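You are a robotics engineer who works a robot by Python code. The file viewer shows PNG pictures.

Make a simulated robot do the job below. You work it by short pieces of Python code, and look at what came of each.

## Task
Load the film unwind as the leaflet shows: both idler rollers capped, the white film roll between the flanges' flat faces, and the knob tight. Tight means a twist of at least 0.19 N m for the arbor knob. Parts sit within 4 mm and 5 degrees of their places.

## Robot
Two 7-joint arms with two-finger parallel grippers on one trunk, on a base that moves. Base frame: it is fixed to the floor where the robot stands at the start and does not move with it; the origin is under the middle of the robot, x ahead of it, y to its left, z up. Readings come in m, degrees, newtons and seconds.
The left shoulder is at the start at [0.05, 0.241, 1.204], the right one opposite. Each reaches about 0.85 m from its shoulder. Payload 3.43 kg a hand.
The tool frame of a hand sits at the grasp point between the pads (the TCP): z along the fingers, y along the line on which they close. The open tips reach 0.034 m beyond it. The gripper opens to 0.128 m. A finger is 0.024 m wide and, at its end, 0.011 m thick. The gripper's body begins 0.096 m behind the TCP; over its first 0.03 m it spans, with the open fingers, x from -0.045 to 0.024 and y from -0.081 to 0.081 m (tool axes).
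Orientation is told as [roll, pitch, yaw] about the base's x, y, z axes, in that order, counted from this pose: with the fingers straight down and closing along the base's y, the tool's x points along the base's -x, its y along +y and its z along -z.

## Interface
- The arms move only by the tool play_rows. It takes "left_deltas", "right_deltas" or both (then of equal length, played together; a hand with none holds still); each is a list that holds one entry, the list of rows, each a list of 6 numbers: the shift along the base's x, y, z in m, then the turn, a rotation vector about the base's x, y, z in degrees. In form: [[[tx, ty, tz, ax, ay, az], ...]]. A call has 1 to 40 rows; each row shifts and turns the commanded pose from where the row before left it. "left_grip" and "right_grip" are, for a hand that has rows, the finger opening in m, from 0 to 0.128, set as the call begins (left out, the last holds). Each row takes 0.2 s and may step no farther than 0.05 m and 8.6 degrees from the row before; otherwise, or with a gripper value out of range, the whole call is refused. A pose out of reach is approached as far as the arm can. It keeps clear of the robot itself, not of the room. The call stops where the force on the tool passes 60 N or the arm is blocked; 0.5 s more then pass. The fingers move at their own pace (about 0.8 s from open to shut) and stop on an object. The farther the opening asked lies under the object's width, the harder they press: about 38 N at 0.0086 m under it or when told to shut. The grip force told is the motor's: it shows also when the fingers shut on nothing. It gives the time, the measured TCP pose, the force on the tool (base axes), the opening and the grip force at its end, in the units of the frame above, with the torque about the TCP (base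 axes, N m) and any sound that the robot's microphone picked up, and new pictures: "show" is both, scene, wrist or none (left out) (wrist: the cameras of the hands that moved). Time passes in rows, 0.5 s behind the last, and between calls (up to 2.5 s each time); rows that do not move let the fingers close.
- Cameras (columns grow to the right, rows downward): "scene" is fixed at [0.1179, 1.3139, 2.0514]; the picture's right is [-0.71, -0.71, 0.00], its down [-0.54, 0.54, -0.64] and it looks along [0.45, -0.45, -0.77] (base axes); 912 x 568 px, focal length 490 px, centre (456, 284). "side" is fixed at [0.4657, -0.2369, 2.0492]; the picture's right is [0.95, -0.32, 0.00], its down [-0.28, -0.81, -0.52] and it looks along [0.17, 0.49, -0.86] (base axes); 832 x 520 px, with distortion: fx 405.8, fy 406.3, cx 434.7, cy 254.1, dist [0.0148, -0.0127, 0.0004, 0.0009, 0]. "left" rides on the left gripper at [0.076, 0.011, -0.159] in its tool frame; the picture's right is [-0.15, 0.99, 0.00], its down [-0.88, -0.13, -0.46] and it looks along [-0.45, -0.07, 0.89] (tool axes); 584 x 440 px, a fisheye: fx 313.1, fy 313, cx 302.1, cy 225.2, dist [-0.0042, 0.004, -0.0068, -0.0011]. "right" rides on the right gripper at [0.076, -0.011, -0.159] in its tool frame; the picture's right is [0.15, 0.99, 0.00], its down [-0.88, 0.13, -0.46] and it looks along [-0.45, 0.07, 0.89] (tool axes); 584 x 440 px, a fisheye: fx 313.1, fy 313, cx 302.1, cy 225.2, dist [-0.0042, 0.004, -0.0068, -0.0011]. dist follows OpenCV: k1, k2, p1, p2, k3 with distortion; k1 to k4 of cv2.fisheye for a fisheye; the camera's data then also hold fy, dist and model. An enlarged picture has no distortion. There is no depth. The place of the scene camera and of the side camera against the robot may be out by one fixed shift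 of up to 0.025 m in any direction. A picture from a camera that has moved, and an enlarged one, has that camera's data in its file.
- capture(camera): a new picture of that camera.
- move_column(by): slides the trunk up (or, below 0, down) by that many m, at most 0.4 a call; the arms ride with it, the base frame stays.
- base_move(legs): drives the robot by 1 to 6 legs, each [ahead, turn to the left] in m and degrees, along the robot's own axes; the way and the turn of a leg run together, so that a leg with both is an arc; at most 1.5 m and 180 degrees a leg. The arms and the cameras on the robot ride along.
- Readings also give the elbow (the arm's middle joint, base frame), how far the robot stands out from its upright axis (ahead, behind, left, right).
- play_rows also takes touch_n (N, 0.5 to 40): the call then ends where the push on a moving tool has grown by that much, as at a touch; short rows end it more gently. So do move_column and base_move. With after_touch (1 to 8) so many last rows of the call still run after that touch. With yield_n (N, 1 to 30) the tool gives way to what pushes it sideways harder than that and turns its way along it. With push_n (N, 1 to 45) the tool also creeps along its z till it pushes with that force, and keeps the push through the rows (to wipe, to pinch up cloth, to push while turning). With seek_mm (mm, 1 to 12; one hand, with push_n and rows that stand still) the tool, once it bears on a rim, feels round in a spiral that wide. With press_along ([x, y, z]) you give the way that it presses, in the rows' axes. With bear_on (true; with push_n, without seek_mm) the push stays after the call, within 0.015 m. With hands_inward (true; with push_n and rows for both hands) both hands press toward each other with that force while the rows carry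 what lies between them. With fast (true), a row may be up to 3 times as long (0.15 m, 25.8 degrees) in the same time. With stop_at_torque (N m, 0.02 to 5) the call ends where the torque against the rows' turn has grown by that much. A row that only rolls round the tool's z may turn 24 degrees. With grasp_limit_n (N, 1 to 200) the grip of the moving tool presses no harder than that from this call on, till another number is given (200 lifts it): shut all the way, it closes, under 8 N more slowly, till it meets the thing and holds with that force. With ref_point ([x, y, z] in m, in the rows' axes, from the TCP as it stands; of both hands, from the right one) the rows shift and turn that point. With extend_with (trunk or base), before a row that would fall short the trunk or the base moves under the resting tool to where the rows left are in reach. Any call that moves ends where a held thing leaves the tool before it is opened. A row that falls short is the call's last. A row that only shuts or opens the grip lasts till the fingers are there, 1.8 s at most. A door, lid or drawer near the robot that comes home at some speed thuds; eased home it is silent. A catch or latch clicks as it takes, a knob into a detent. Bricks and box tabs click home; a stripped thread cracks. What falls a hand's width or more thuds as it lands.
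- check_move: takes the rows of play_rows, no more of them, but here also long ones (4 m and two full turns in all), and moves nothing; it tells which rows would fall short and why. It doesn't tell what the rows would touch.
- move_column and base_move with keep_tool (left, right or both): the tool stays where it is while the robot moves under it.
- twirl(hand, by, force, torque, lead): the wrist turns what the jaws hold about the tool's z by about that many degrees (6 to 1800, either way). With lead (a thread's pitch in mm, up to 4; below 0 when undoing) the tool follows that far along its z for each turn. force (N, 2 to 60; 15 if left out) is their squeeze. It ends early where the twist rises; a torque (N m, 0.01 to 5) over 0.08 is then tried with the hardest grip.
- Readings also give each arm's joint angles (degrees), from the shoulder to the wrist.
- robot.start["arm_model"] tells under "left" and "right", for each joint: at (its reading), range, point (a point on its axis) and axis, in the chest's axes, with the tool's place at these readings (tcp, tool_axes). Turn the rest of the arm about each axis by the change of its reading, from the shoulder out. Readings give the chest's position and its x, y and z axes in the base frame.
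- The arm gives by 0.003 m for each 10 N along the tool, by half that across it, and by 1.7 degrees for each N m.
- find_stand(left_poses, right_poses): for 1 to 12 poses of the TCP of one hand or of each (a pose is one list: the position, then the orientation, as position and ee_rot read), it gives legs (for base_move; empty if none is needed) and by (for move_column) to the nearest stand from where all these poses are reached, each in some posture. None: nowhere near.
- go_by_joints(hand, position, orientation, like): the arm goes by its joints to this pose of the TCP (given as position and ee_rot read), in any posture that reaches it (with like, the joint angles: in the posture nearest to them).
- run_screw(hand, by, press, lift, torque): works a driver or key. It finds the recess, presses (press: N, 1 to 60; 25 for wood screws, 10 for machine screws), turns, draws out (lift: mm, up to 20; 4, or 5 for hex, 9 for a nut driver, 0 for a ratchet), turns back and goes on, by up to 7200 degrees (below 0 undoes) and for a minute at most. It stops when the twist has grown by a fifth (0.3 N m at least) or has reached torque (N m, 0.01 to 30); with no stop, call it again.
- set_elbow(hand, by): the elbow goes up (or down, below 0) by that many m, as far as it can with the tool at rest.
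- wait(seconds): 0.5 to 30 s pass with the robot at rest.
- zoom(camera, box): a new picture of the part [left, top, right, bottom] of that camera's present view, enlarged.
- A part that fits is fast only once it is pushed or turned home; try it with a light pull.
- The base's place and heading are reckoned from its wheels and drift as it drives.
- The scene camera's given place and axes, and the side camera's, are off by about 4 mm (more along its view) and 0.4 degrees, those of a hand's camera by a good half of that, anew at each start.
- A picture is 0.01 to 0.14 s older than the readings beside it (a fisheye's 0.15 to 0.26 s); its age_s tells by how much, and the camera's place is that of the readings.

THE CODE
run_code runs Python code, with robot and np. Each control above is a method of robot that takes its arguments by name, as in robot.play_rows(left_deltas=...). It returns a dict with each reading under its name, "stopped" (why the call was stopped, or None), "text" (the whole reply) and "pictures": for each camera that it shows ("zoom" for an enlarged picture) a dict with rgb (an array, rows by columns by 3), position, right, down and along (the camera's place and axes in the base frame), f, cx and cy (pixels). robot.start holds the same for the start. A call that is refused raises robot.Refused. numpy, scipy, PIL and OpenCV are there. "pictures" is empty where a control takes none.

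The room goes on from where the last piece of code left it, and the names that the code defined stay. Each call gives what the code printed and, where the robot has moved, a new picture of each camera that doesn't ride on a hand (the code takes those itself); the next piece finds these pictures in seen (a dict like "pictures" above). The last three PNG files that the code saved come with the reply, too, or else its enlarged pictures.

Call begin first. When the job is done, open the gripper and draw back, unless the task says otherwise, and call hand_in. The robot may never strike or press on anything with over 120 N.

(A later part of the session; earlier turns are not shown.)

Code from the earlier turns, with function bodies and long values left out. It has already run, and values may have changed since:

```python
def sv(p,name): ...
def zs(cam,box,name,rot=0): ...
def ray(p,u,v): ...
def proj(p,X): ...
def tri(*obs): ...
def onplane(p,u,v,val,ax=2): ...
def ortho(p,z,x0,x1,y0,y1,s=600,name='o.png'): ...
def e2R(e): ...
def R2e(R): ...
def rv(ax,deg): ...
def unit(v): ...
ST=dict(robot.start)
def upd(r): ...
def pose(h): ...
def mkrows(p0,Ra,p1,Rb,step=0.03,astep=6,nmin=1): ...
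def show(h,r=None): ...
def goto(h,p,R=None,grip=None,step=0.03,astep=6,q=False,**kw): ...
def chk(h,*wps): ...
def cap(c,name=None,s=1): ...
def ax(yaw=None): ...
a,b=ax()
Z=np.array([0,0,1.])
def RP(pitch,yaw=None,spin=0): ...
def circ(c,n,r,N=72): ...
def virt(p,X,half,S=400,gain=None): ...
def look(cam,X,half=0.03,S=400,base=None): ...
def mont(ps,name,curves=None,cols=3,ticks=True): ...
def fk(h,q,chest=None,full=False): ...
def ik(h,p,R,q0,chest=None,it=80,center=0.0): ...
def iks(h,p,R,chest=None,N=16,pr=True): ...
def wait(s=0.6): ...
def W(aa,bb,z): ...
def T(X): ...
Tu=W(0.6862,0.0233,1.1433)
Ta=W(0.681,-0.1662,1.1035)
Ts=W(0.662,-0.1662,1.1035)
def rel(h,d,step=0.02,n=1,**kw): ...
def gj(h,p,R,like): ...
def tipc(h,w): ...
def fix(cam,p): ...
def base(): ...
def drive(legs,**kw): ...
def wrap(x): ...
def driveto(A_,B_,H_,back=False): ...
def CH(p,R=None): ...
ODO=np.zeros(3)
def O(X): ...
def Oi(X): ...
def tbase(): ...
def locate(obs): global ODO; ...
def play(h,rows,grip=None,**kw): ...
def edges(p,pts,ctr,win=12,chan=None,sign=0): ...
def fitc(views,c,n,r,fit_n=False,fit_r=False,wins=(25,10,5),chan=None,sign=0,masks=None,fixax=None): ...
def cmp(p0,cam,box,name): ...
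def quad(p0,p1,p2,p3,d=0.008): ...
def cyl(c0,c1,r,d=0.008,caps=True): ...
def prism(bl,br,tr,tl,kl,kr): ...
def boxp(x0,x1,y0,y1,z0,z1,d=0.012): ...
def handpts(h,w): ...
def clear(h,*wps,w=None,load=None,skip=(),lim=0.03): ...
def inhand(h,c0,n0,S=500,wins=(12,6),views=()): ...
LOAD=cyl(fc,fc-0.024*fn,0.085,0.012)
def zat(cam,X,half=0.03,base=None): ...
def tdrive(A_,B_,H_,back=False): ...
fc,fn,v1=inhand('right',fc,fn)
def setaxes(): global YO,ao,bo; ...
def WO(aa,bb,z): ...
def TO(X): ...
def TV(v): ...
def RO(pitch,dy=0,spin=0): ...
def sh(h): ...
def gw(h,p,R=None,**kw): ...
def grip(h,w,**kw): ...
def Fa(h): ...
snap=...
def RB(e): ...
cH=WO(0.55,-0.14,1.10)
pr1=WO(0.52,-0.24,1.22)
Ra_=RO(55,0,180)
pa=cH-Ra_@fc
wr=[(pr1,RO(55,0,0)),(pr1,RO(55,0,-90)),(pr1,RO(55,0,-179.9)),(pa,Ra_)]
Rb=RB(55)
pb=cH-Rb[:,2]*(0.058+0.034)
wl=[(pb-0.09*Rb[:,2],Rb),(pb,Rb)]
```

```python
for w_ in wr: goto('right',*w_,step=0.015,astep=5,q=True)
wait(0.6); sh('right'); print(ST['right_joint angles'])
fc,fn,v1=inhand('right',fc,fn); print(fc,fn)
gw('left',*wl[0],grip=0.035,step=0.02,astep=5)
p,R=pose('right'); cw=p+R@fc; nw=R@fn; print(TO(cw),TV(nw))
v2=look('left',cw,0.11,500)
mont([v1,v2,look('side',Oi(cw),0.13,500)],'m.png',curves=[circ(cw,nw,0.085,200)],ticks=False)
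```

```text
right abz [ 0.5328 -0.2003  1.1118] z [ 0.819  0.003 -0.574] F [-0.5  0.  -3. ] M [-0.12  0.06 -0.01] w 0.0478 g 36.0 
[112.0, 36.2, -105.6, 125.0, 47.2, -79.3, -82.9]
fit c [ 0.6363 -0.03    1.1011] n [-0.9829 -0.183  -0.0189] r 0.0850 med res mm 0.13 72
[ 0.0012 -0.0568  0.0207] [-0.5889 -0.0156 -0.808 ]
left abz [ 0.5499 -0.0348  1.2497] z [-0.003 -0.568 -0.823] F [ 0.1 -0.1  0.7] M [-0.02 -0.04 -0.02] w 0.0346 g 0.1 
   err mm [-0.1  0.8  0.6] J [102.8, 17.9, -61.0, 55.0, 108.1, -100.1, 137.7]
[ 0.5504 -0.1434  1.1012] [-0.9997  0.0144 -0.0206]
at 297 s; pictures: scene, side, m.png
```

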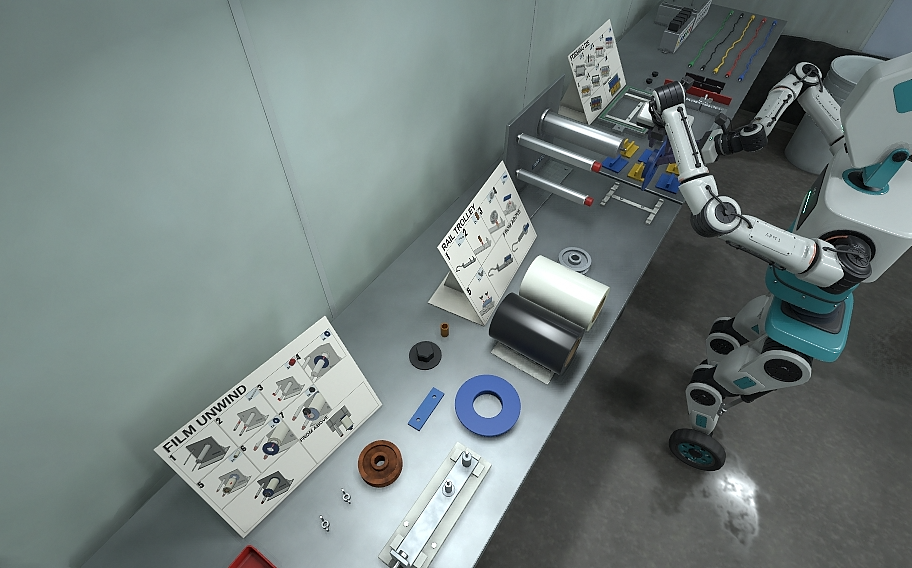

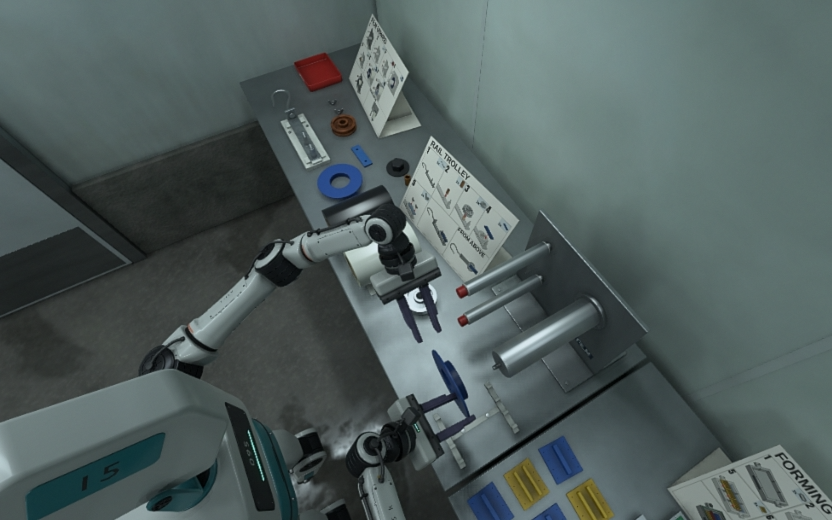

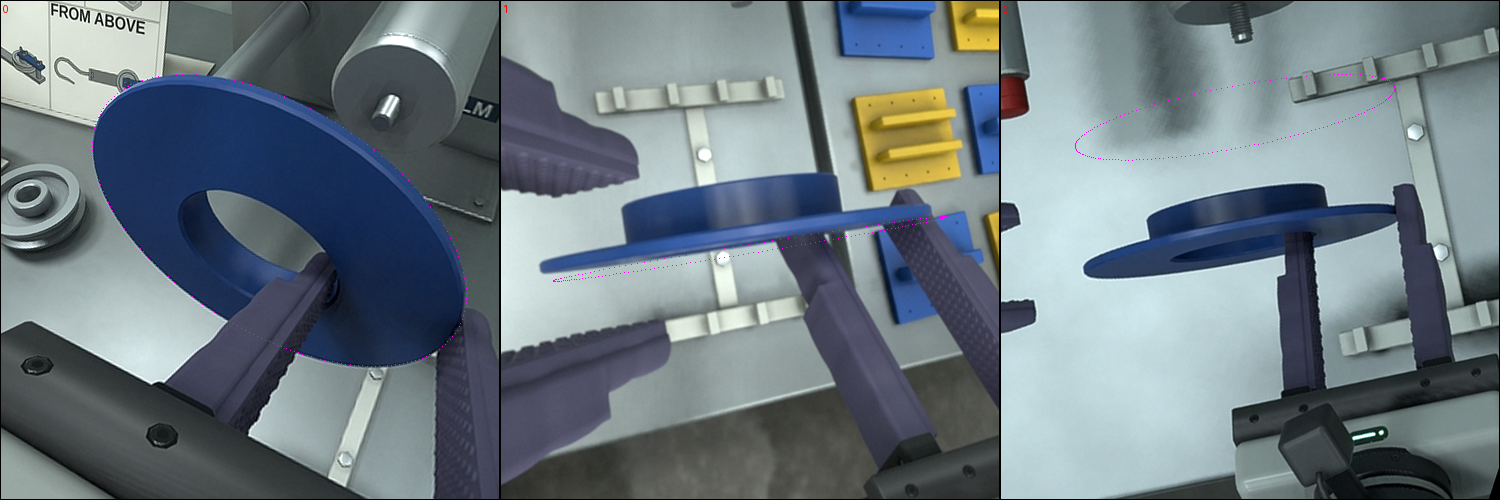

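```python
cL=cw+0.0045*ao+0.005*bo
yb=unit(nw); zb=unit(Rb[:,2]-yb*(Rb[:,2]@yb)); Rb2=np.stack([np.cross(yb,zb),yb,zb],1)
pb=cL-zb*(0.060+0.034)
r=goto('left',pb-0.04*zb,Rb2,step=0.01,q=True)
r=gw('left',pb,Rb2,step=0.004,touch_n=3)
p,R=pose('left'); X=p+R@np.array([0,0,0.02])
mont([look('left',X,0.04,500),look('side',Oi(X),0.05,500)],'m.png',curves=[np.array([p+R@np.array([0,0,z]) for z in np.linspace(-0.03,0.1,100)])])
```

```text
left abz [ 0.5553 -0.0839  1.1775] z [ 0.008 -0.58  -0.815] F [-0.3  0.4  0.1] M [-0.    0.03 -0.01] w 0.0346 g 0.1 
   err mm [ 1.2  0.6 -0.7] J [95.0, 16.9, -64.1, 63.1, 105.2, -89.4, 139.5]
at 302 s; pictures: scene, side, m.png
```

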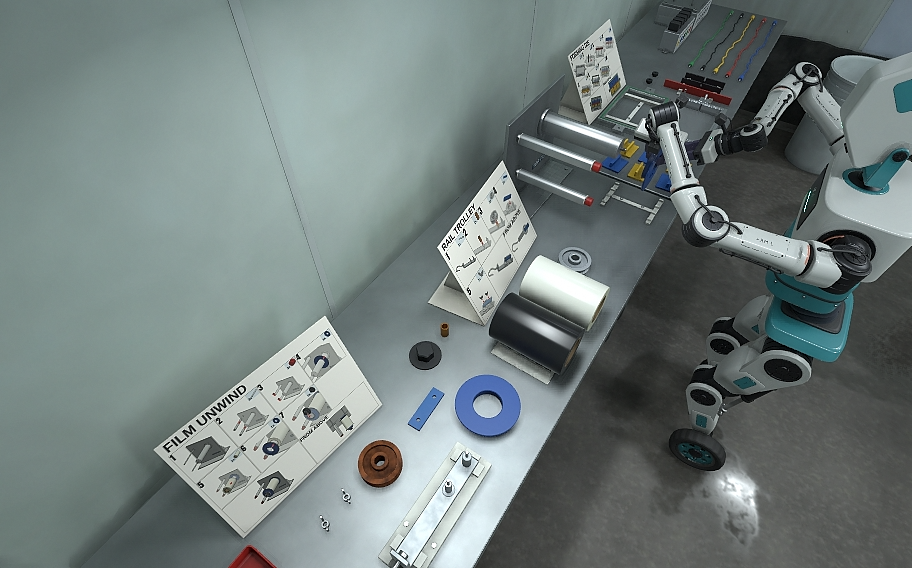

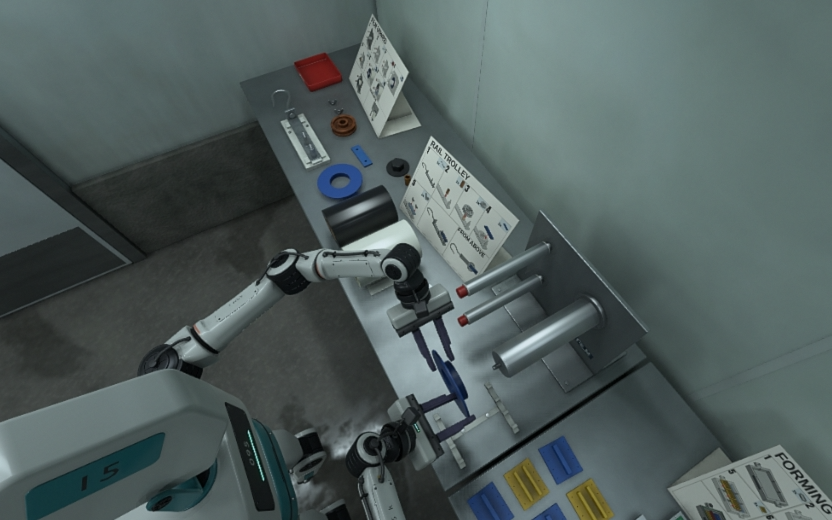

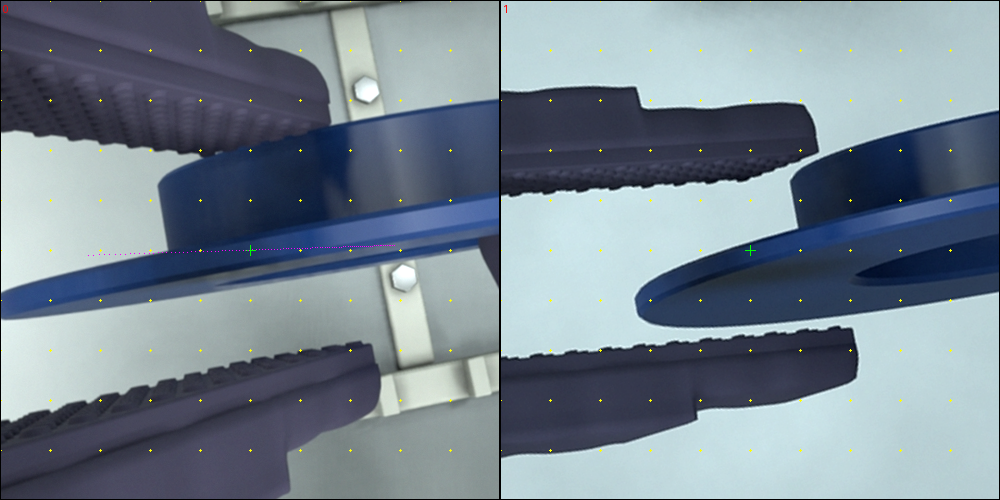

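```python
grip('left',0.0); wait(0.6); sh('left'); sh('right')
if ST['left_gripper_width']>0.0008 and ST['left_grip_force']>30:
    grip('right',0.068); wait(0.5); sh('left')
    p,R=pose('right')
    rel('right',-0.06*R[:,2],step=0.006,touch_n=4); wait(0.6); sh('right'); sh('left')
    v=look('right',cw,0.11,500)
    cB,nB,_=fitc([v],cw,nw,0.085,fit_n=True,wins=(12,6),chan=[-0.5,0,0.5],sign=-1)
    pl,Rl=pose('left'); print(Rl.T@(cB-pl),Rl.T@nB)
    mont([v,look('left',cw,0.11,500)],'m.png',curves=[circ(cB,nB,0.085,200)],ticks=False)
```

```text
left abz [ 0.5552 -0.0839  1.1773] z [ 0.009 -0.58  -0.815] F [0.4 0.4 0.7] M [-0.03 -0.06 -0.11] w 0.0045 g 37.7 
left abz [ 0.5553 -0.0839  1.1774] z [ 0.008 -0.58  -0.815] F [-0.8  0.2 -1.1] M [-0.03 -0.03 -0.11] w 0.0045 g 37.9 
right abz [ 0.5329 -0.2002  1.1119] z [ 0.818  0.003 -0.575] F [-0.2 -1.3 -1.8] M [-0.08  0.13  0.07] w 0.0477 g 35.3 
right abz [ 0.533  -0.2002  1.1118] z [ 0.818  0.005 -0.575] F [-0.4 -0.6  0.6] M [ 0.02 -0.06 -0.01] w 0.068 g 0.1 
left abz [ 0.5553 -0.0853  1.1773] z [ 0.008 -0.578 -0.816] F [-0.1  0.7 -0.6] M [0.07 0.02 0.01] w 0.0045 g 37.8 
right abz [ 0.4835 -0.2016  1.1465] z [ 0.818  0.003 -0.575] F [-0.1  0.1 -1. ] M [-0.02  0.02 -0.06] w 0.068 g 0.0 
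left abz [ 0.5554 -0.0853  1.1772] z [ 0.008 -0.578 -0.816] F [ 0.2 -0.  -0.4] M [0.13 0.02 0.  ] w 0.0045 g 37.9 
fit c [ 0.6372 -0.0277  1.1001] n [-0.9825 -0.1863 -0.0037] r 0.0850 med res mm 0.08 75
[0.0013 0.0044 0.0953] [ 0.0126  0.9999 -0.011 ]
at 308 s; pictures: scene, side, m.png
```

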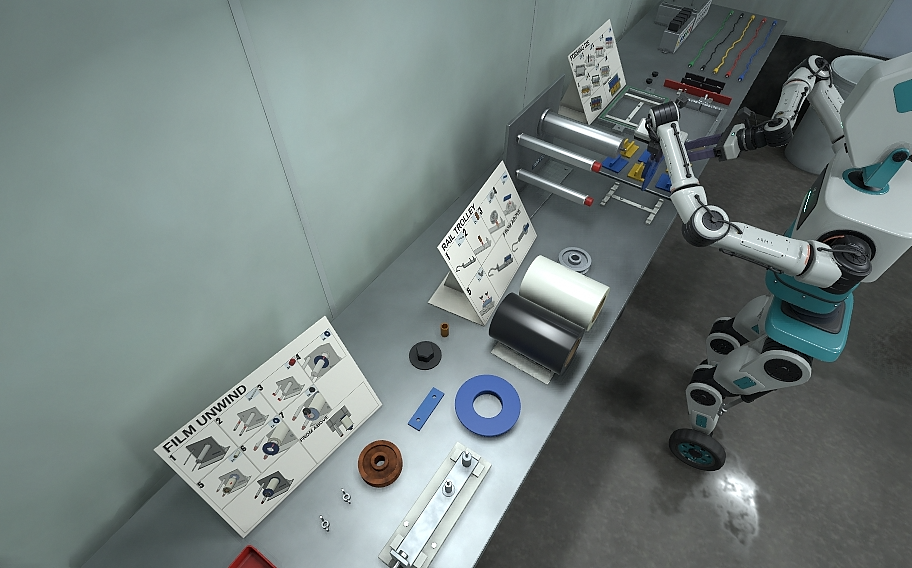

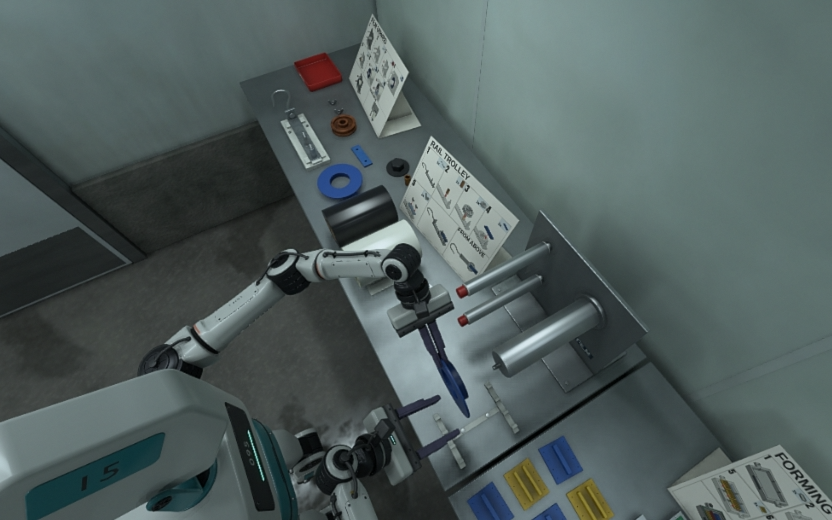

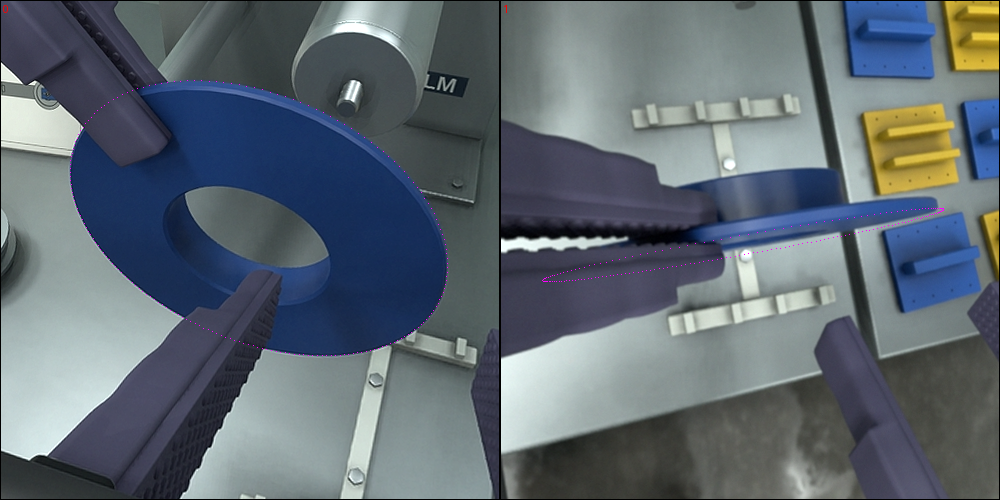

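```python
fcB=np.array([0.001,0.0025,0.0945]); LOADB=cyl(fcB,fcB-0.024*np.array([0,1,0]),0.085,0.012)
w_=[(WO(0.45,-0.30,1.20),RO(55,0,180)),(WO(0.44,-0.40,1.27),RO(50,20,180))]
chk('right',*w_)
for x in w_: goto('right',*x,q=True,step=0.02)
sh('right'); print(ST['right_joint angles'],ST['right_elbow'])
drive([[0.16,0]],keep_tool='left'); wait(0.6); sh('left'); sh('right'); print(tbase(),ST['left_joint angles'])
L=[look('right',O(Ts),0.05),look('right',O(Tu),0.05),look('left',O(Ts),0.05)]
mont(L,'m.png')
```

```text
4 rows: every row is in reach
right abz [ 0.4383 -0.3995  1.2695] z [ 0.721  0.261 -0.641] F [-1.1 -0.1  0.3] M [ 0.02  0.04 -0.03] w 0.068 g 0.1 
[130.9, 83.1, -86.0, 121.2, 99.5, -78.4, -156.6] [0.2841, -0.5987, 1.2419]
  > stands out: [0.484, 0.28, 0.459, 0.608]
  > stops so far: 1
base a,b,hd [ 0.2256 -0.0928  0.7   ] stop None
left abz [ 0.5547 -0.0823  1.1765] z [ 0.009 -0.577 -0.817] F [-0.1 -0.6  0.2] M [ 0.14 -0.01  0.02] w 0.0045 g 38.0 
right abz [ 0.5972 -0.3985  1.2703] z [ 0.722  0.259 -0.641] F [-0.3  0.4 -0.8] M [-0.02  0.   -0.01] w 0.068 g 0.0 
[ 0.1572 -0.0836  0.1268] [93.6, 32.1, -62.2, 106.6, 108.8, -82.6, 168.1]
at 316 s; pictures: scene, side, m.png
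```

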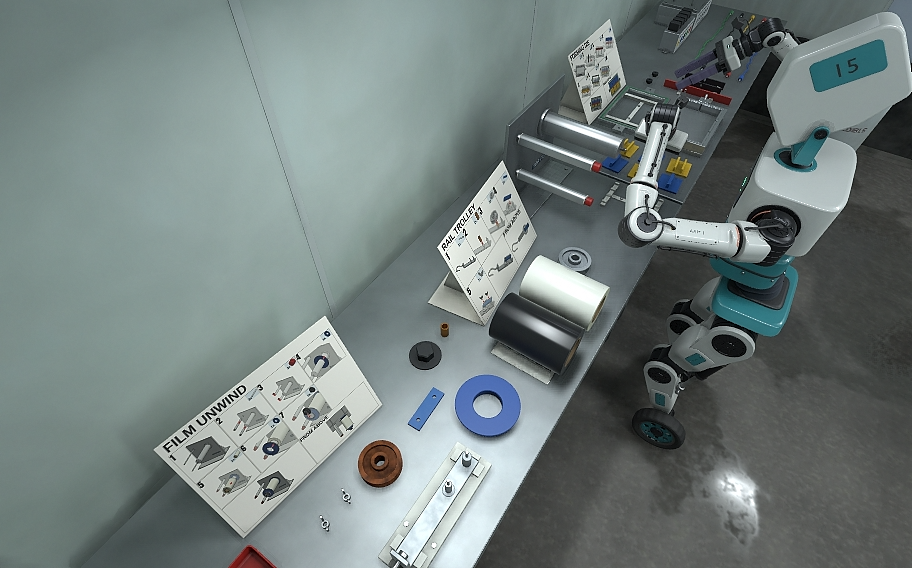

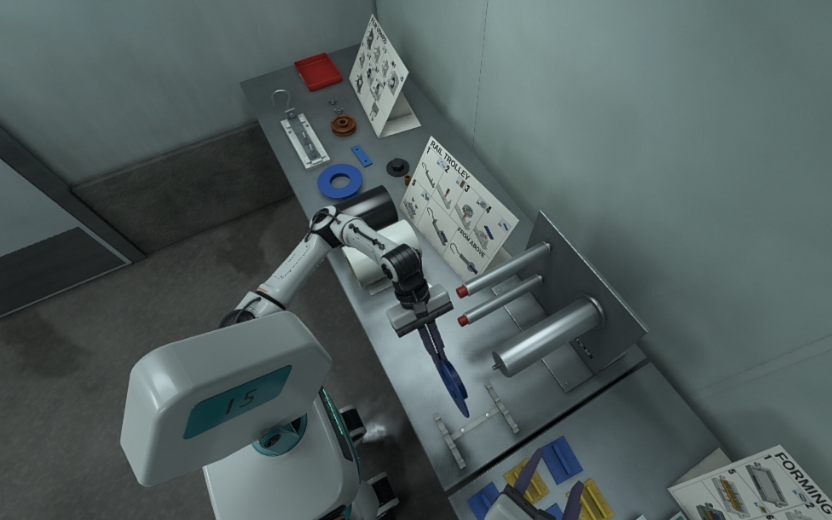

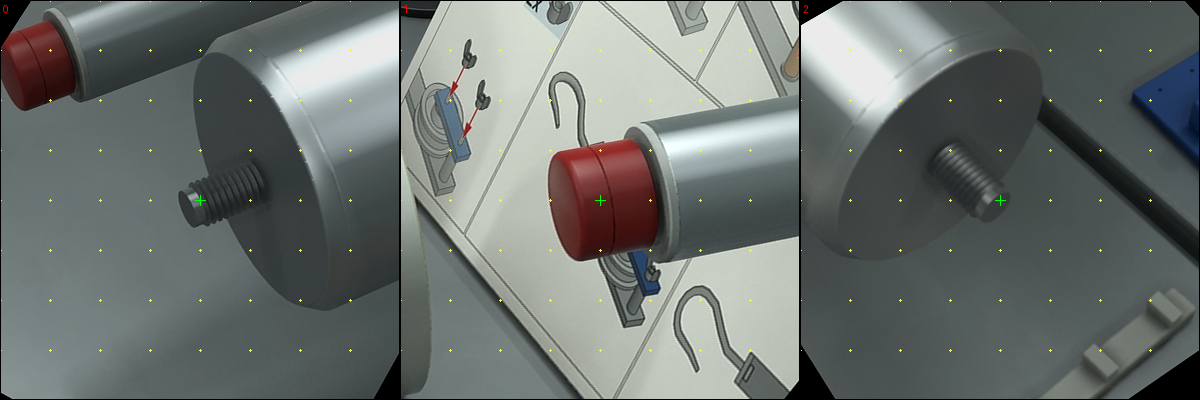

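```python
Xs,e=tri((L[0],188,209),(L[2],194,207)); print(TO(Xs),e,T(Ts))
ODO[:2]+=(Xs-O(Ts))[:2]; setaxes()
Rb=RB(55)
def flpose(aa): return O(Ta)+(aa-0.681)*ao-Rb@fcB   # flat face at aa
wl=[(flpose(0.60),Rb),(flpose(0.648),Rb)]
chk('left',*wl,(flpose(0.73),Rb)); clear('left',*wl,(flpose(0.73),Rb),load=LOADB,skip=('arbor',))
goto('left',*wl[0],step=0.01,q=True); gw('left',*wl[1],step=0.006,touch_n=4)
p,R=pose('left'); cw=p+R@fcB
v=look('right',cw,0.11,500); v2=look('side',Oi(cw),0.11,500); v3=look('left',cw+0.03*ao,0.07,500)
mont([v,v2,v3],'m.png',curves=[circ(cw,-ao,0.085,200),circ(O(Ta)+0.006*ao,ao,0.0375),circ(cw+0.024*ao,ao,0.047)],ticks=True)
```

```text
[ 0.6609 -0.1617  1.1008] [0.0017 0.0017] [ 0.662  -0.1632  1.1035]
4 rows: every row is in reach
clearance<30 mm: {}
left abz [ 0.6486 -0.1103  1.1828] z [ 0.004 -0.574 -0.819] F [ 0.  -0.3 -1. ] M [0.08 0.04 0.01] w 0.0045 g 38.1 
   err mm [-1.9 -2.1  2.5] J [94.9, 20.7, -64.4, 81.0, 106.3, -86.1, 155.0]
at 321 s; pictures: scene, side, m.png
```

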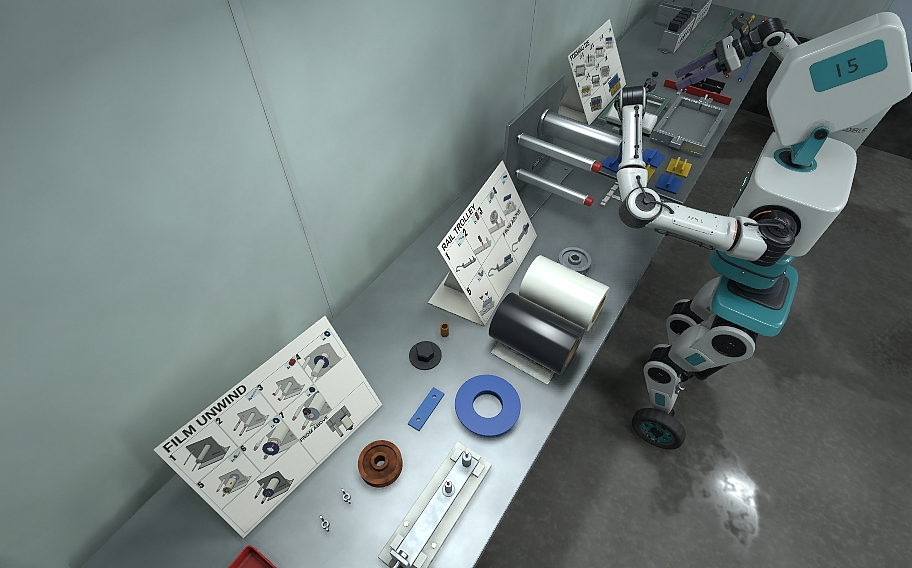

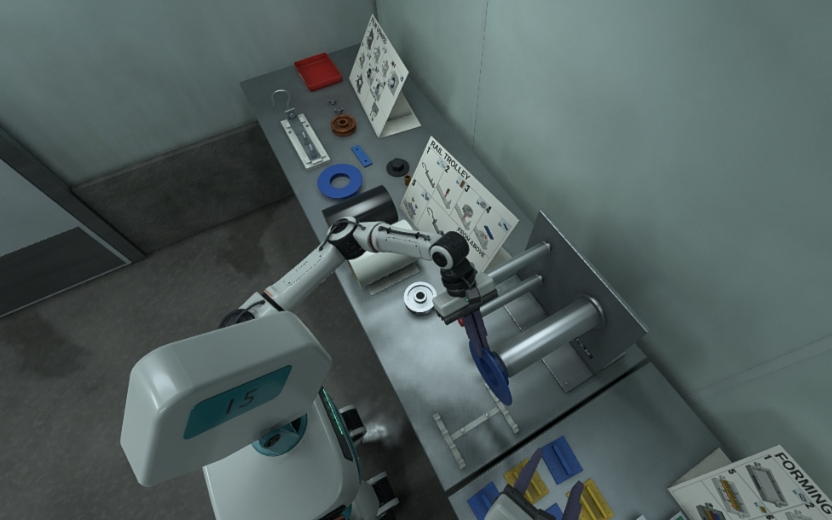

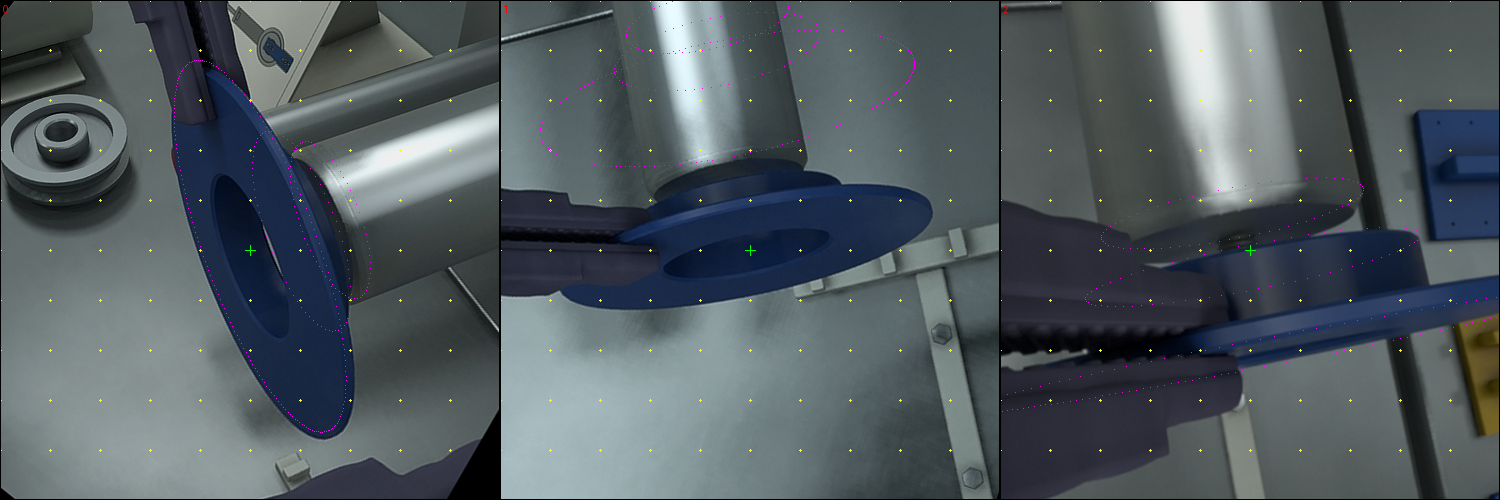

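```python
rel('left',0.002*bo)
for i in range(4):
    r=rel('left',0.008*ao,step=0.001,touch_n=6); sh('left')
    if r['stopped']: break
wait(0.6)
p,R=pose('left'); cw=p+R@fcB
v=look('right',cw,0.11,500); v2=look('side',Oi(cw),0.11,500)
mont([v,v2],'m.png')
```

```text
left abz [ 0.6568 -0.1061  1.1806] z [ 0.004 -0.574 -0.819] F [-0.5 -0.8 -2.2] M [ 0.12 -0.01  0.01] w 0.0045 g 37.4 
left abz [ 0.6669 -0.1078  1.1798] z [ 0.004 -0.574 -0.819] F [-0.3  0.2 -1.8] M [ 0.14 -0.01  0.03] w 0.0045 g 38.7 
left abz [ 0.6751 -0.1077  1.18  ] z [ 0.004 -0.574 -0.819] F [-0.5 -0.7 -1.5] M [ 0.13  0.02 -0.01] w 0.0045 g 37.6 
left abz [ 0.6824 -0.1072  1.1799] z [ 0.005 -0.574 -0.819] F [-0.5  0.2 -1.2] M [ 0.08  0.   -0.02] w 0.0045 g 38.0
at 331 s; pictures: scene, side, m.png
```

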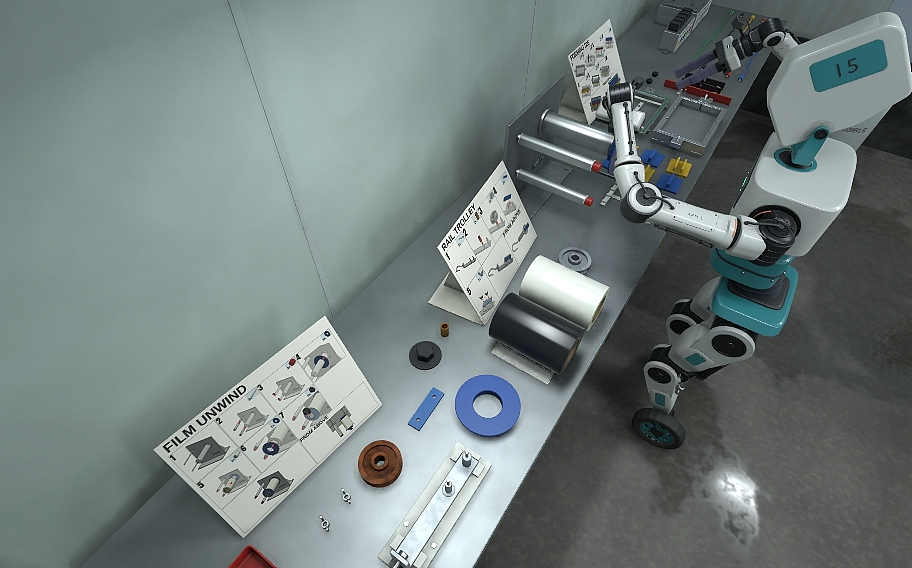

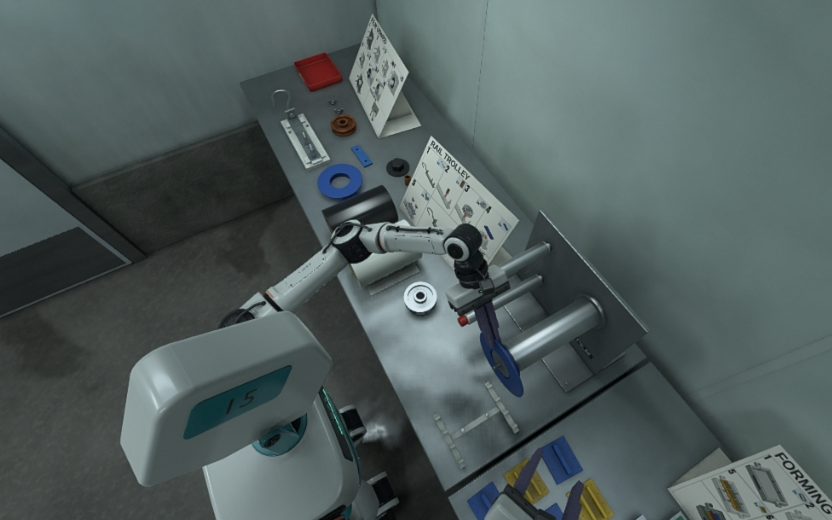

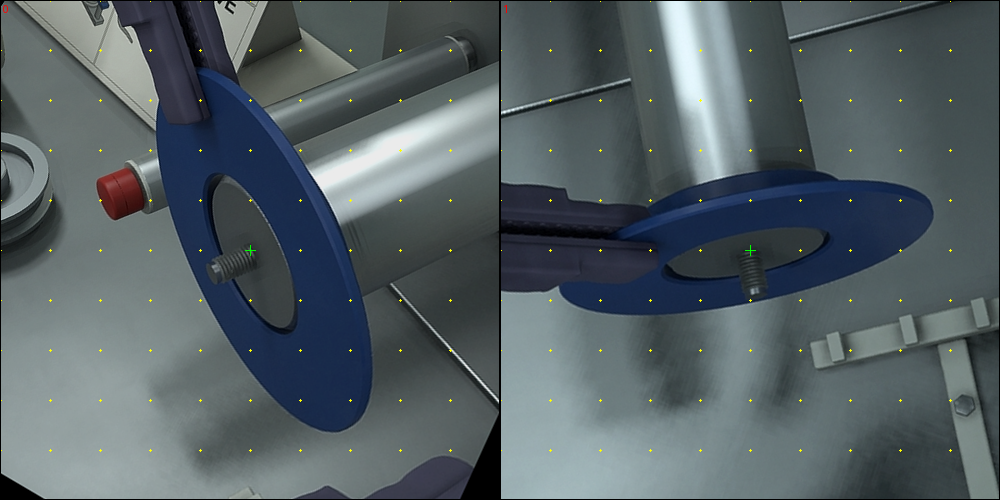

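```python
p,R=pose('left')
chk('left',(p+0.06*ao,R)); chk('left',(p+0.08*ao,R))
for i in range(3):
    r=rel('left',0.02*ao,step=0.004,touch_n=6); sh('left')
    if r['stopped']: break
print(ST['left_joint angles'])
Rp=RO(48,0,180)
def pushpose(aa,R=Rp,dz=0.0):
    # leading tip corner at table-a = aa, on the arbor's mid-height
    tip=np.array([0.012*np.sign(R[:,0]@ao),0,0.034]); return O(Ta)+(aa-0.681)*ao+dz*Z-R@tip
wr=[(pushpose(0.66)+0.08*Z,Rp),(pushpose(0.70),Rp),(pushpose(0.93),Rp)]
clear('right',*wr,w=0.10)
for w_ in wr: print(ik('right',*w_,ST['right_joint angles'],center=0.3))
```

```text
1 rows: every row is in reach
1 rows: every row is in reach
left abz [ 0.7026 -0.1082  1.1814] z [ 0.004 -0.575 -0.818] F [-0.1 -0.2 -1.8] M [ 0.09  0.03 -0.01] w 0.0045 g 38.1 
left abz [ 0.7217 -0.1075  1.1806] z [ 0.005 -0.575 -0.818] F [-0.2 -1.1 -2.1] M [ 0.02  0.02 -0.08] w 0.0045 g 37.7 
left abz [ 0.7416 -0.1076  1.1813] z [ 0.002 -0.575 -0.818] F [ 0.2 -0.6 -2.4] M [ 0.09  0.   -0.02] w 0.0045 g 37.6 
[97.9, 8.1, -64.6, 47.4, 104.1, -91.0, 134.6]
clearance<30 mm: {'fing/arbor': (0.013, 2), 'body/arbor': (0.006, 2)}
(array([126.7369,  29.6809, -94.3968, 122.2181,  76.3817, -86.952 , -86.64  ]), np.float64(4.2942196777061644e-16), np.float64(21.781903469307466))
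(array([113.1824,  29.2424, -98.7389, 121.279 ,  60.506 , -84.2982, -84.671 ]), np.float64(1.5508618171634503e-16), np.float64(22.72099094480106))
(array([  97.7268,   13.2034,  -89.1998,   62.5364,   57.0161,  -65.7498, -123.5687]), np.float64(4.826128277233096e-16), np.float64(36.20340590935679))
at 335 s; pictures: scene, side
```

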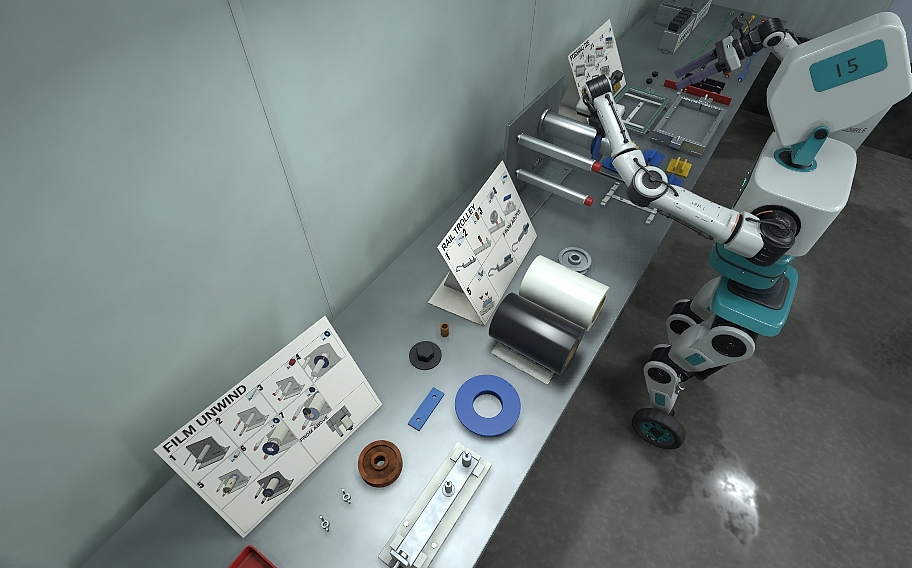

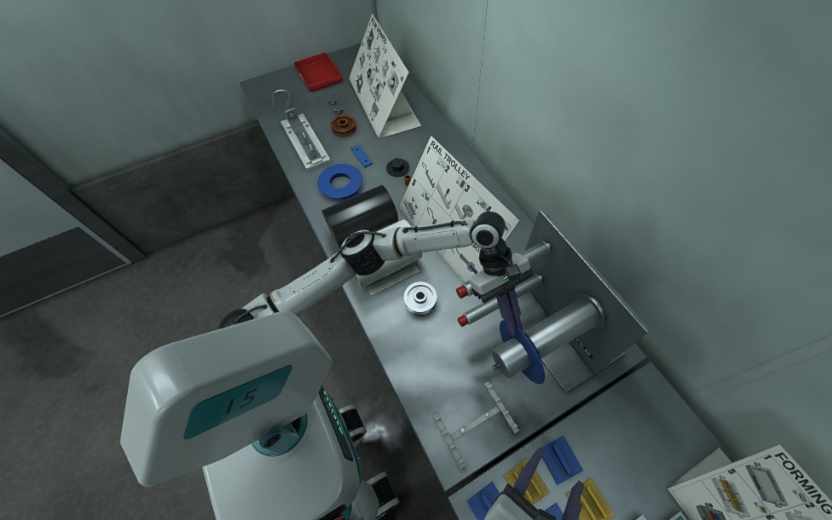

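```python
grip('left',0.03)
p,R=pose('left')
wl=[(p-0.045*R[:,2]-0.002*ao,R),(WO(0.68,-0.02,1.25),R),(WO(0.66,0.14,1.28),RO(40,-20,0)),(WO(0.66,0.22,1.27),RO(55,0,0))]
chk('left',*wl); clear('left',*wl)
```

```text
left abz [ 0.7433 -0.1082  1.1795] z [ 0.002 -0.575 -0.818] F [-0.5  0.4  0.1] M [-0.01  0.   -0.02] w 0.0297 g 0.0 
14 rows: every row is in reach
clearance<30 mm: {}
at 336 s; pictures: scene, side
```

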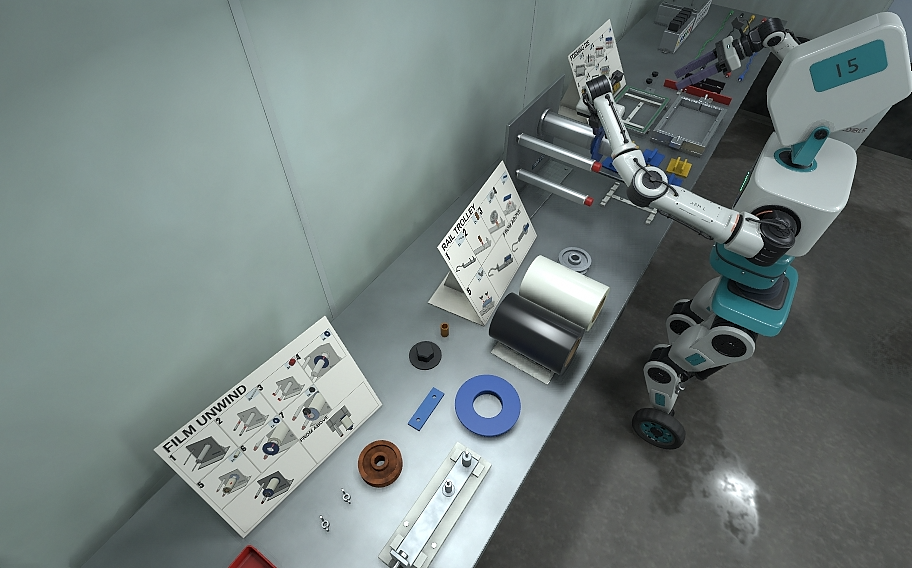

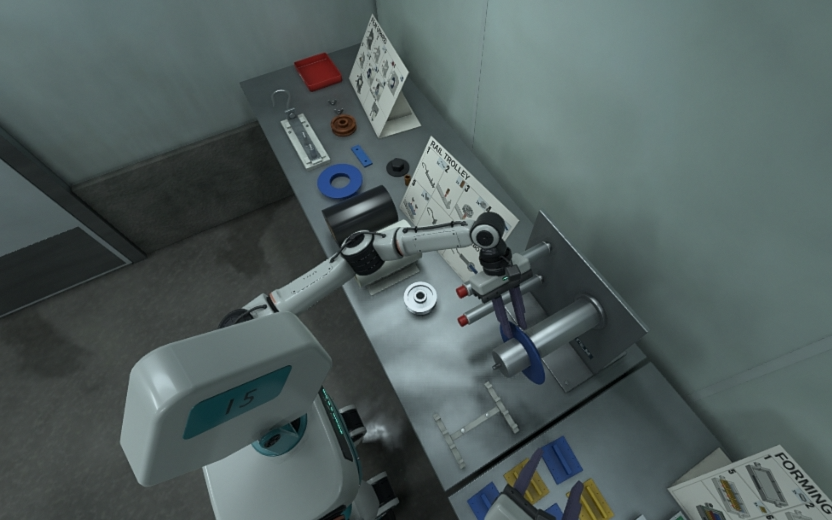

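```python
goto('left',*wl[0],step=0.008,q=True)
for w_ in wl[1:]: goto('left',*w_,q=True,step=0.025)
sh('left'); print(ST['left_joint angles'])
Rp=RO(42,0,180)
wr=[(pushpose(0.67,Rp,0.10),Rp),(pushpose(0.72,Rp,0.008),Rp),(pushpose(0.93,Rp,0.008),Rp)]
chk('right',*wr); clear('right',*wr,w=0.098)
goto('right',*wr[0],grip=0.098,q=True,step=0.02)
gw('right',*wr[1],step=0.008,touch_n=4)
mont([look('right',O(Ta)+0.05*ao,0.1,500),look('scene',Ta+0.05*a,0.12,500)],'m.png')
```

```text
left abz [0.6598 0.2212 1.2701] z [ 0.82  -0.001 -0.572] F [-0.  -0.2  0.1] M [0.02 0.01 0.  ] w 0.0297 g 0.1 
[108.2, 68.5, -66.6, 121.0, 73.3, -86.7, 50.3]
9 rows: every row is in reach
clearance<30 mm: {'fing/arbor': (0.012, 2), 'body/arbor': (0.028, 2)}
right abz [ 0.6885 -0.1643  1.1282] z [ 0.67   0.    -0.742] F [-0.1  0.2  0.2] M [-0.02 -0.01 -0.01] w 0.0978 g 0.1 
   err mm [ 0.1 -1.1 -0.5] J [122.3, 27.5, -106.2, 112.3, 73.5, -74.5, -91.5]
at 354 s; pictures: scene, side, m.png
```

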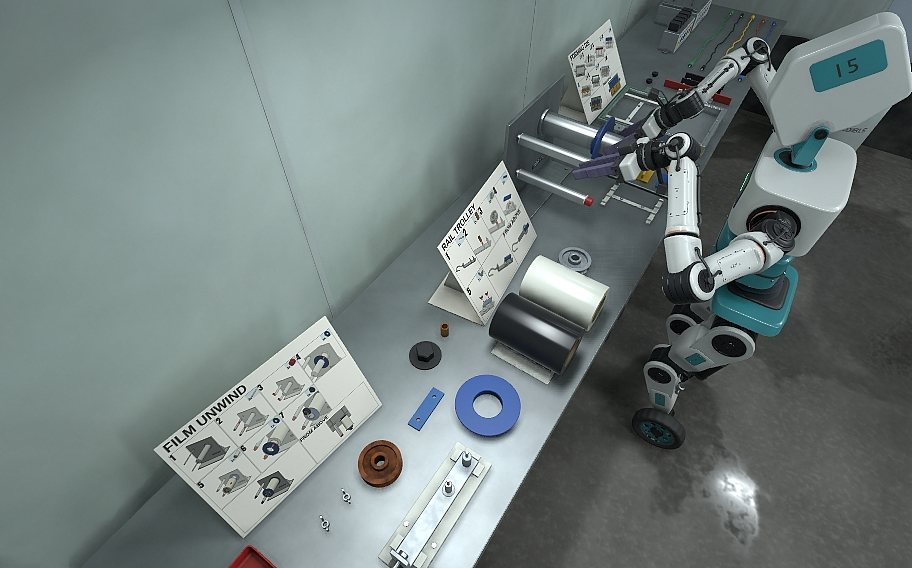

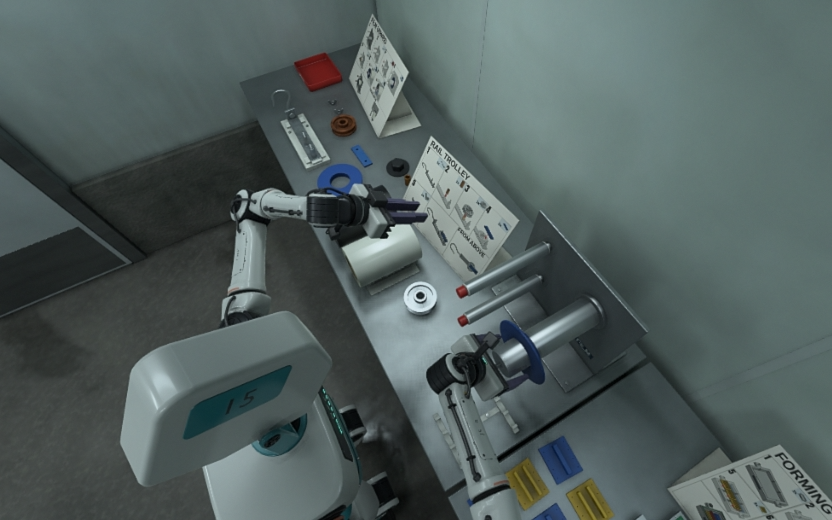

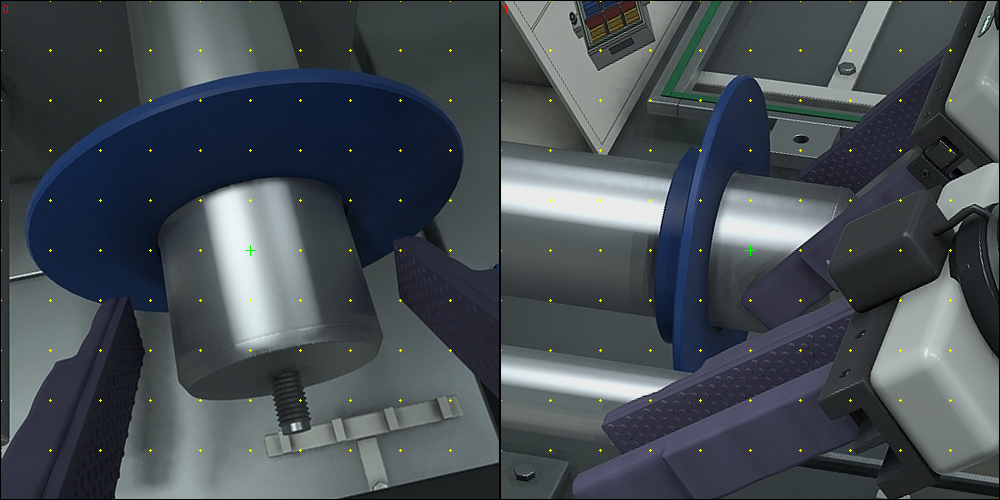

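```python
for i in range(5):
    r=rel('right',0.038*ao,step=0.005,touch_n=8); sh('right')
    if r['stopped']: break
if not r['stopped']:
    r=rel('right',0.035*ao,step=0.001,touch_n=6); sh('right')
wait(0.6)
Xe=Ta+0.255*a
mont([look('scene',Xe,0.1,500),look('side',Xe,0.1,500),look('left',O(Xe),0.1,500)],'m.png',ticks=False)
```

```text
right abz [ 0.7271 -0.1648  1.1278] z [ 0.67   0.001 -0.742] F [-0.6 -0.6  0.3] M [-0.01  0.   -0.02] w 0.0978 g 0.3 
right abz [ 0.7648 -0.1661  1.1284] z [ 0.67  -0.    -0.742] F [-0.7 -1.2  0. ] M [ 0.03  0.   -0.01] w 0.0978 g 0.0 
right abz [ 0.803  -0.1664  1.128 ] z [ 0.67   0.001 -0.742] F [-1.  -1.  -0.3] M [-0.01  0.03 -0.02] w 0.0978 g 0.0 
right abz [ 0.841  -0.1667  1.128 ] z [ 0.67  -0.    -0.742] F [-0.3  0.2 -0.5] M [-0.04  0.02  0.01] w 0.0978 g 0.0 
right abz [ 0.8797 -0.1675  1.1276] z [ 0.67  -0.    -0.742] F [-0.1  0.8 -0.9] M [-0.04  0.02  0.01] w 0.0978 g 0.0 
  > stopped in row 20 (right hand): the force on the tool changed by as much as was asked; the commanded pose now lies on the row's line, as far along as the tool got
right abz [ 0.8961 -0.1668  1.1283] z [ 0.669 -0.005 -0.743] F [-2.3 -0.8  0.5] M [-0.02  0.06 -0.14] w 0.0978 g 0.2 STOP
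at 370 s; pictures: scene, side, m.png
```

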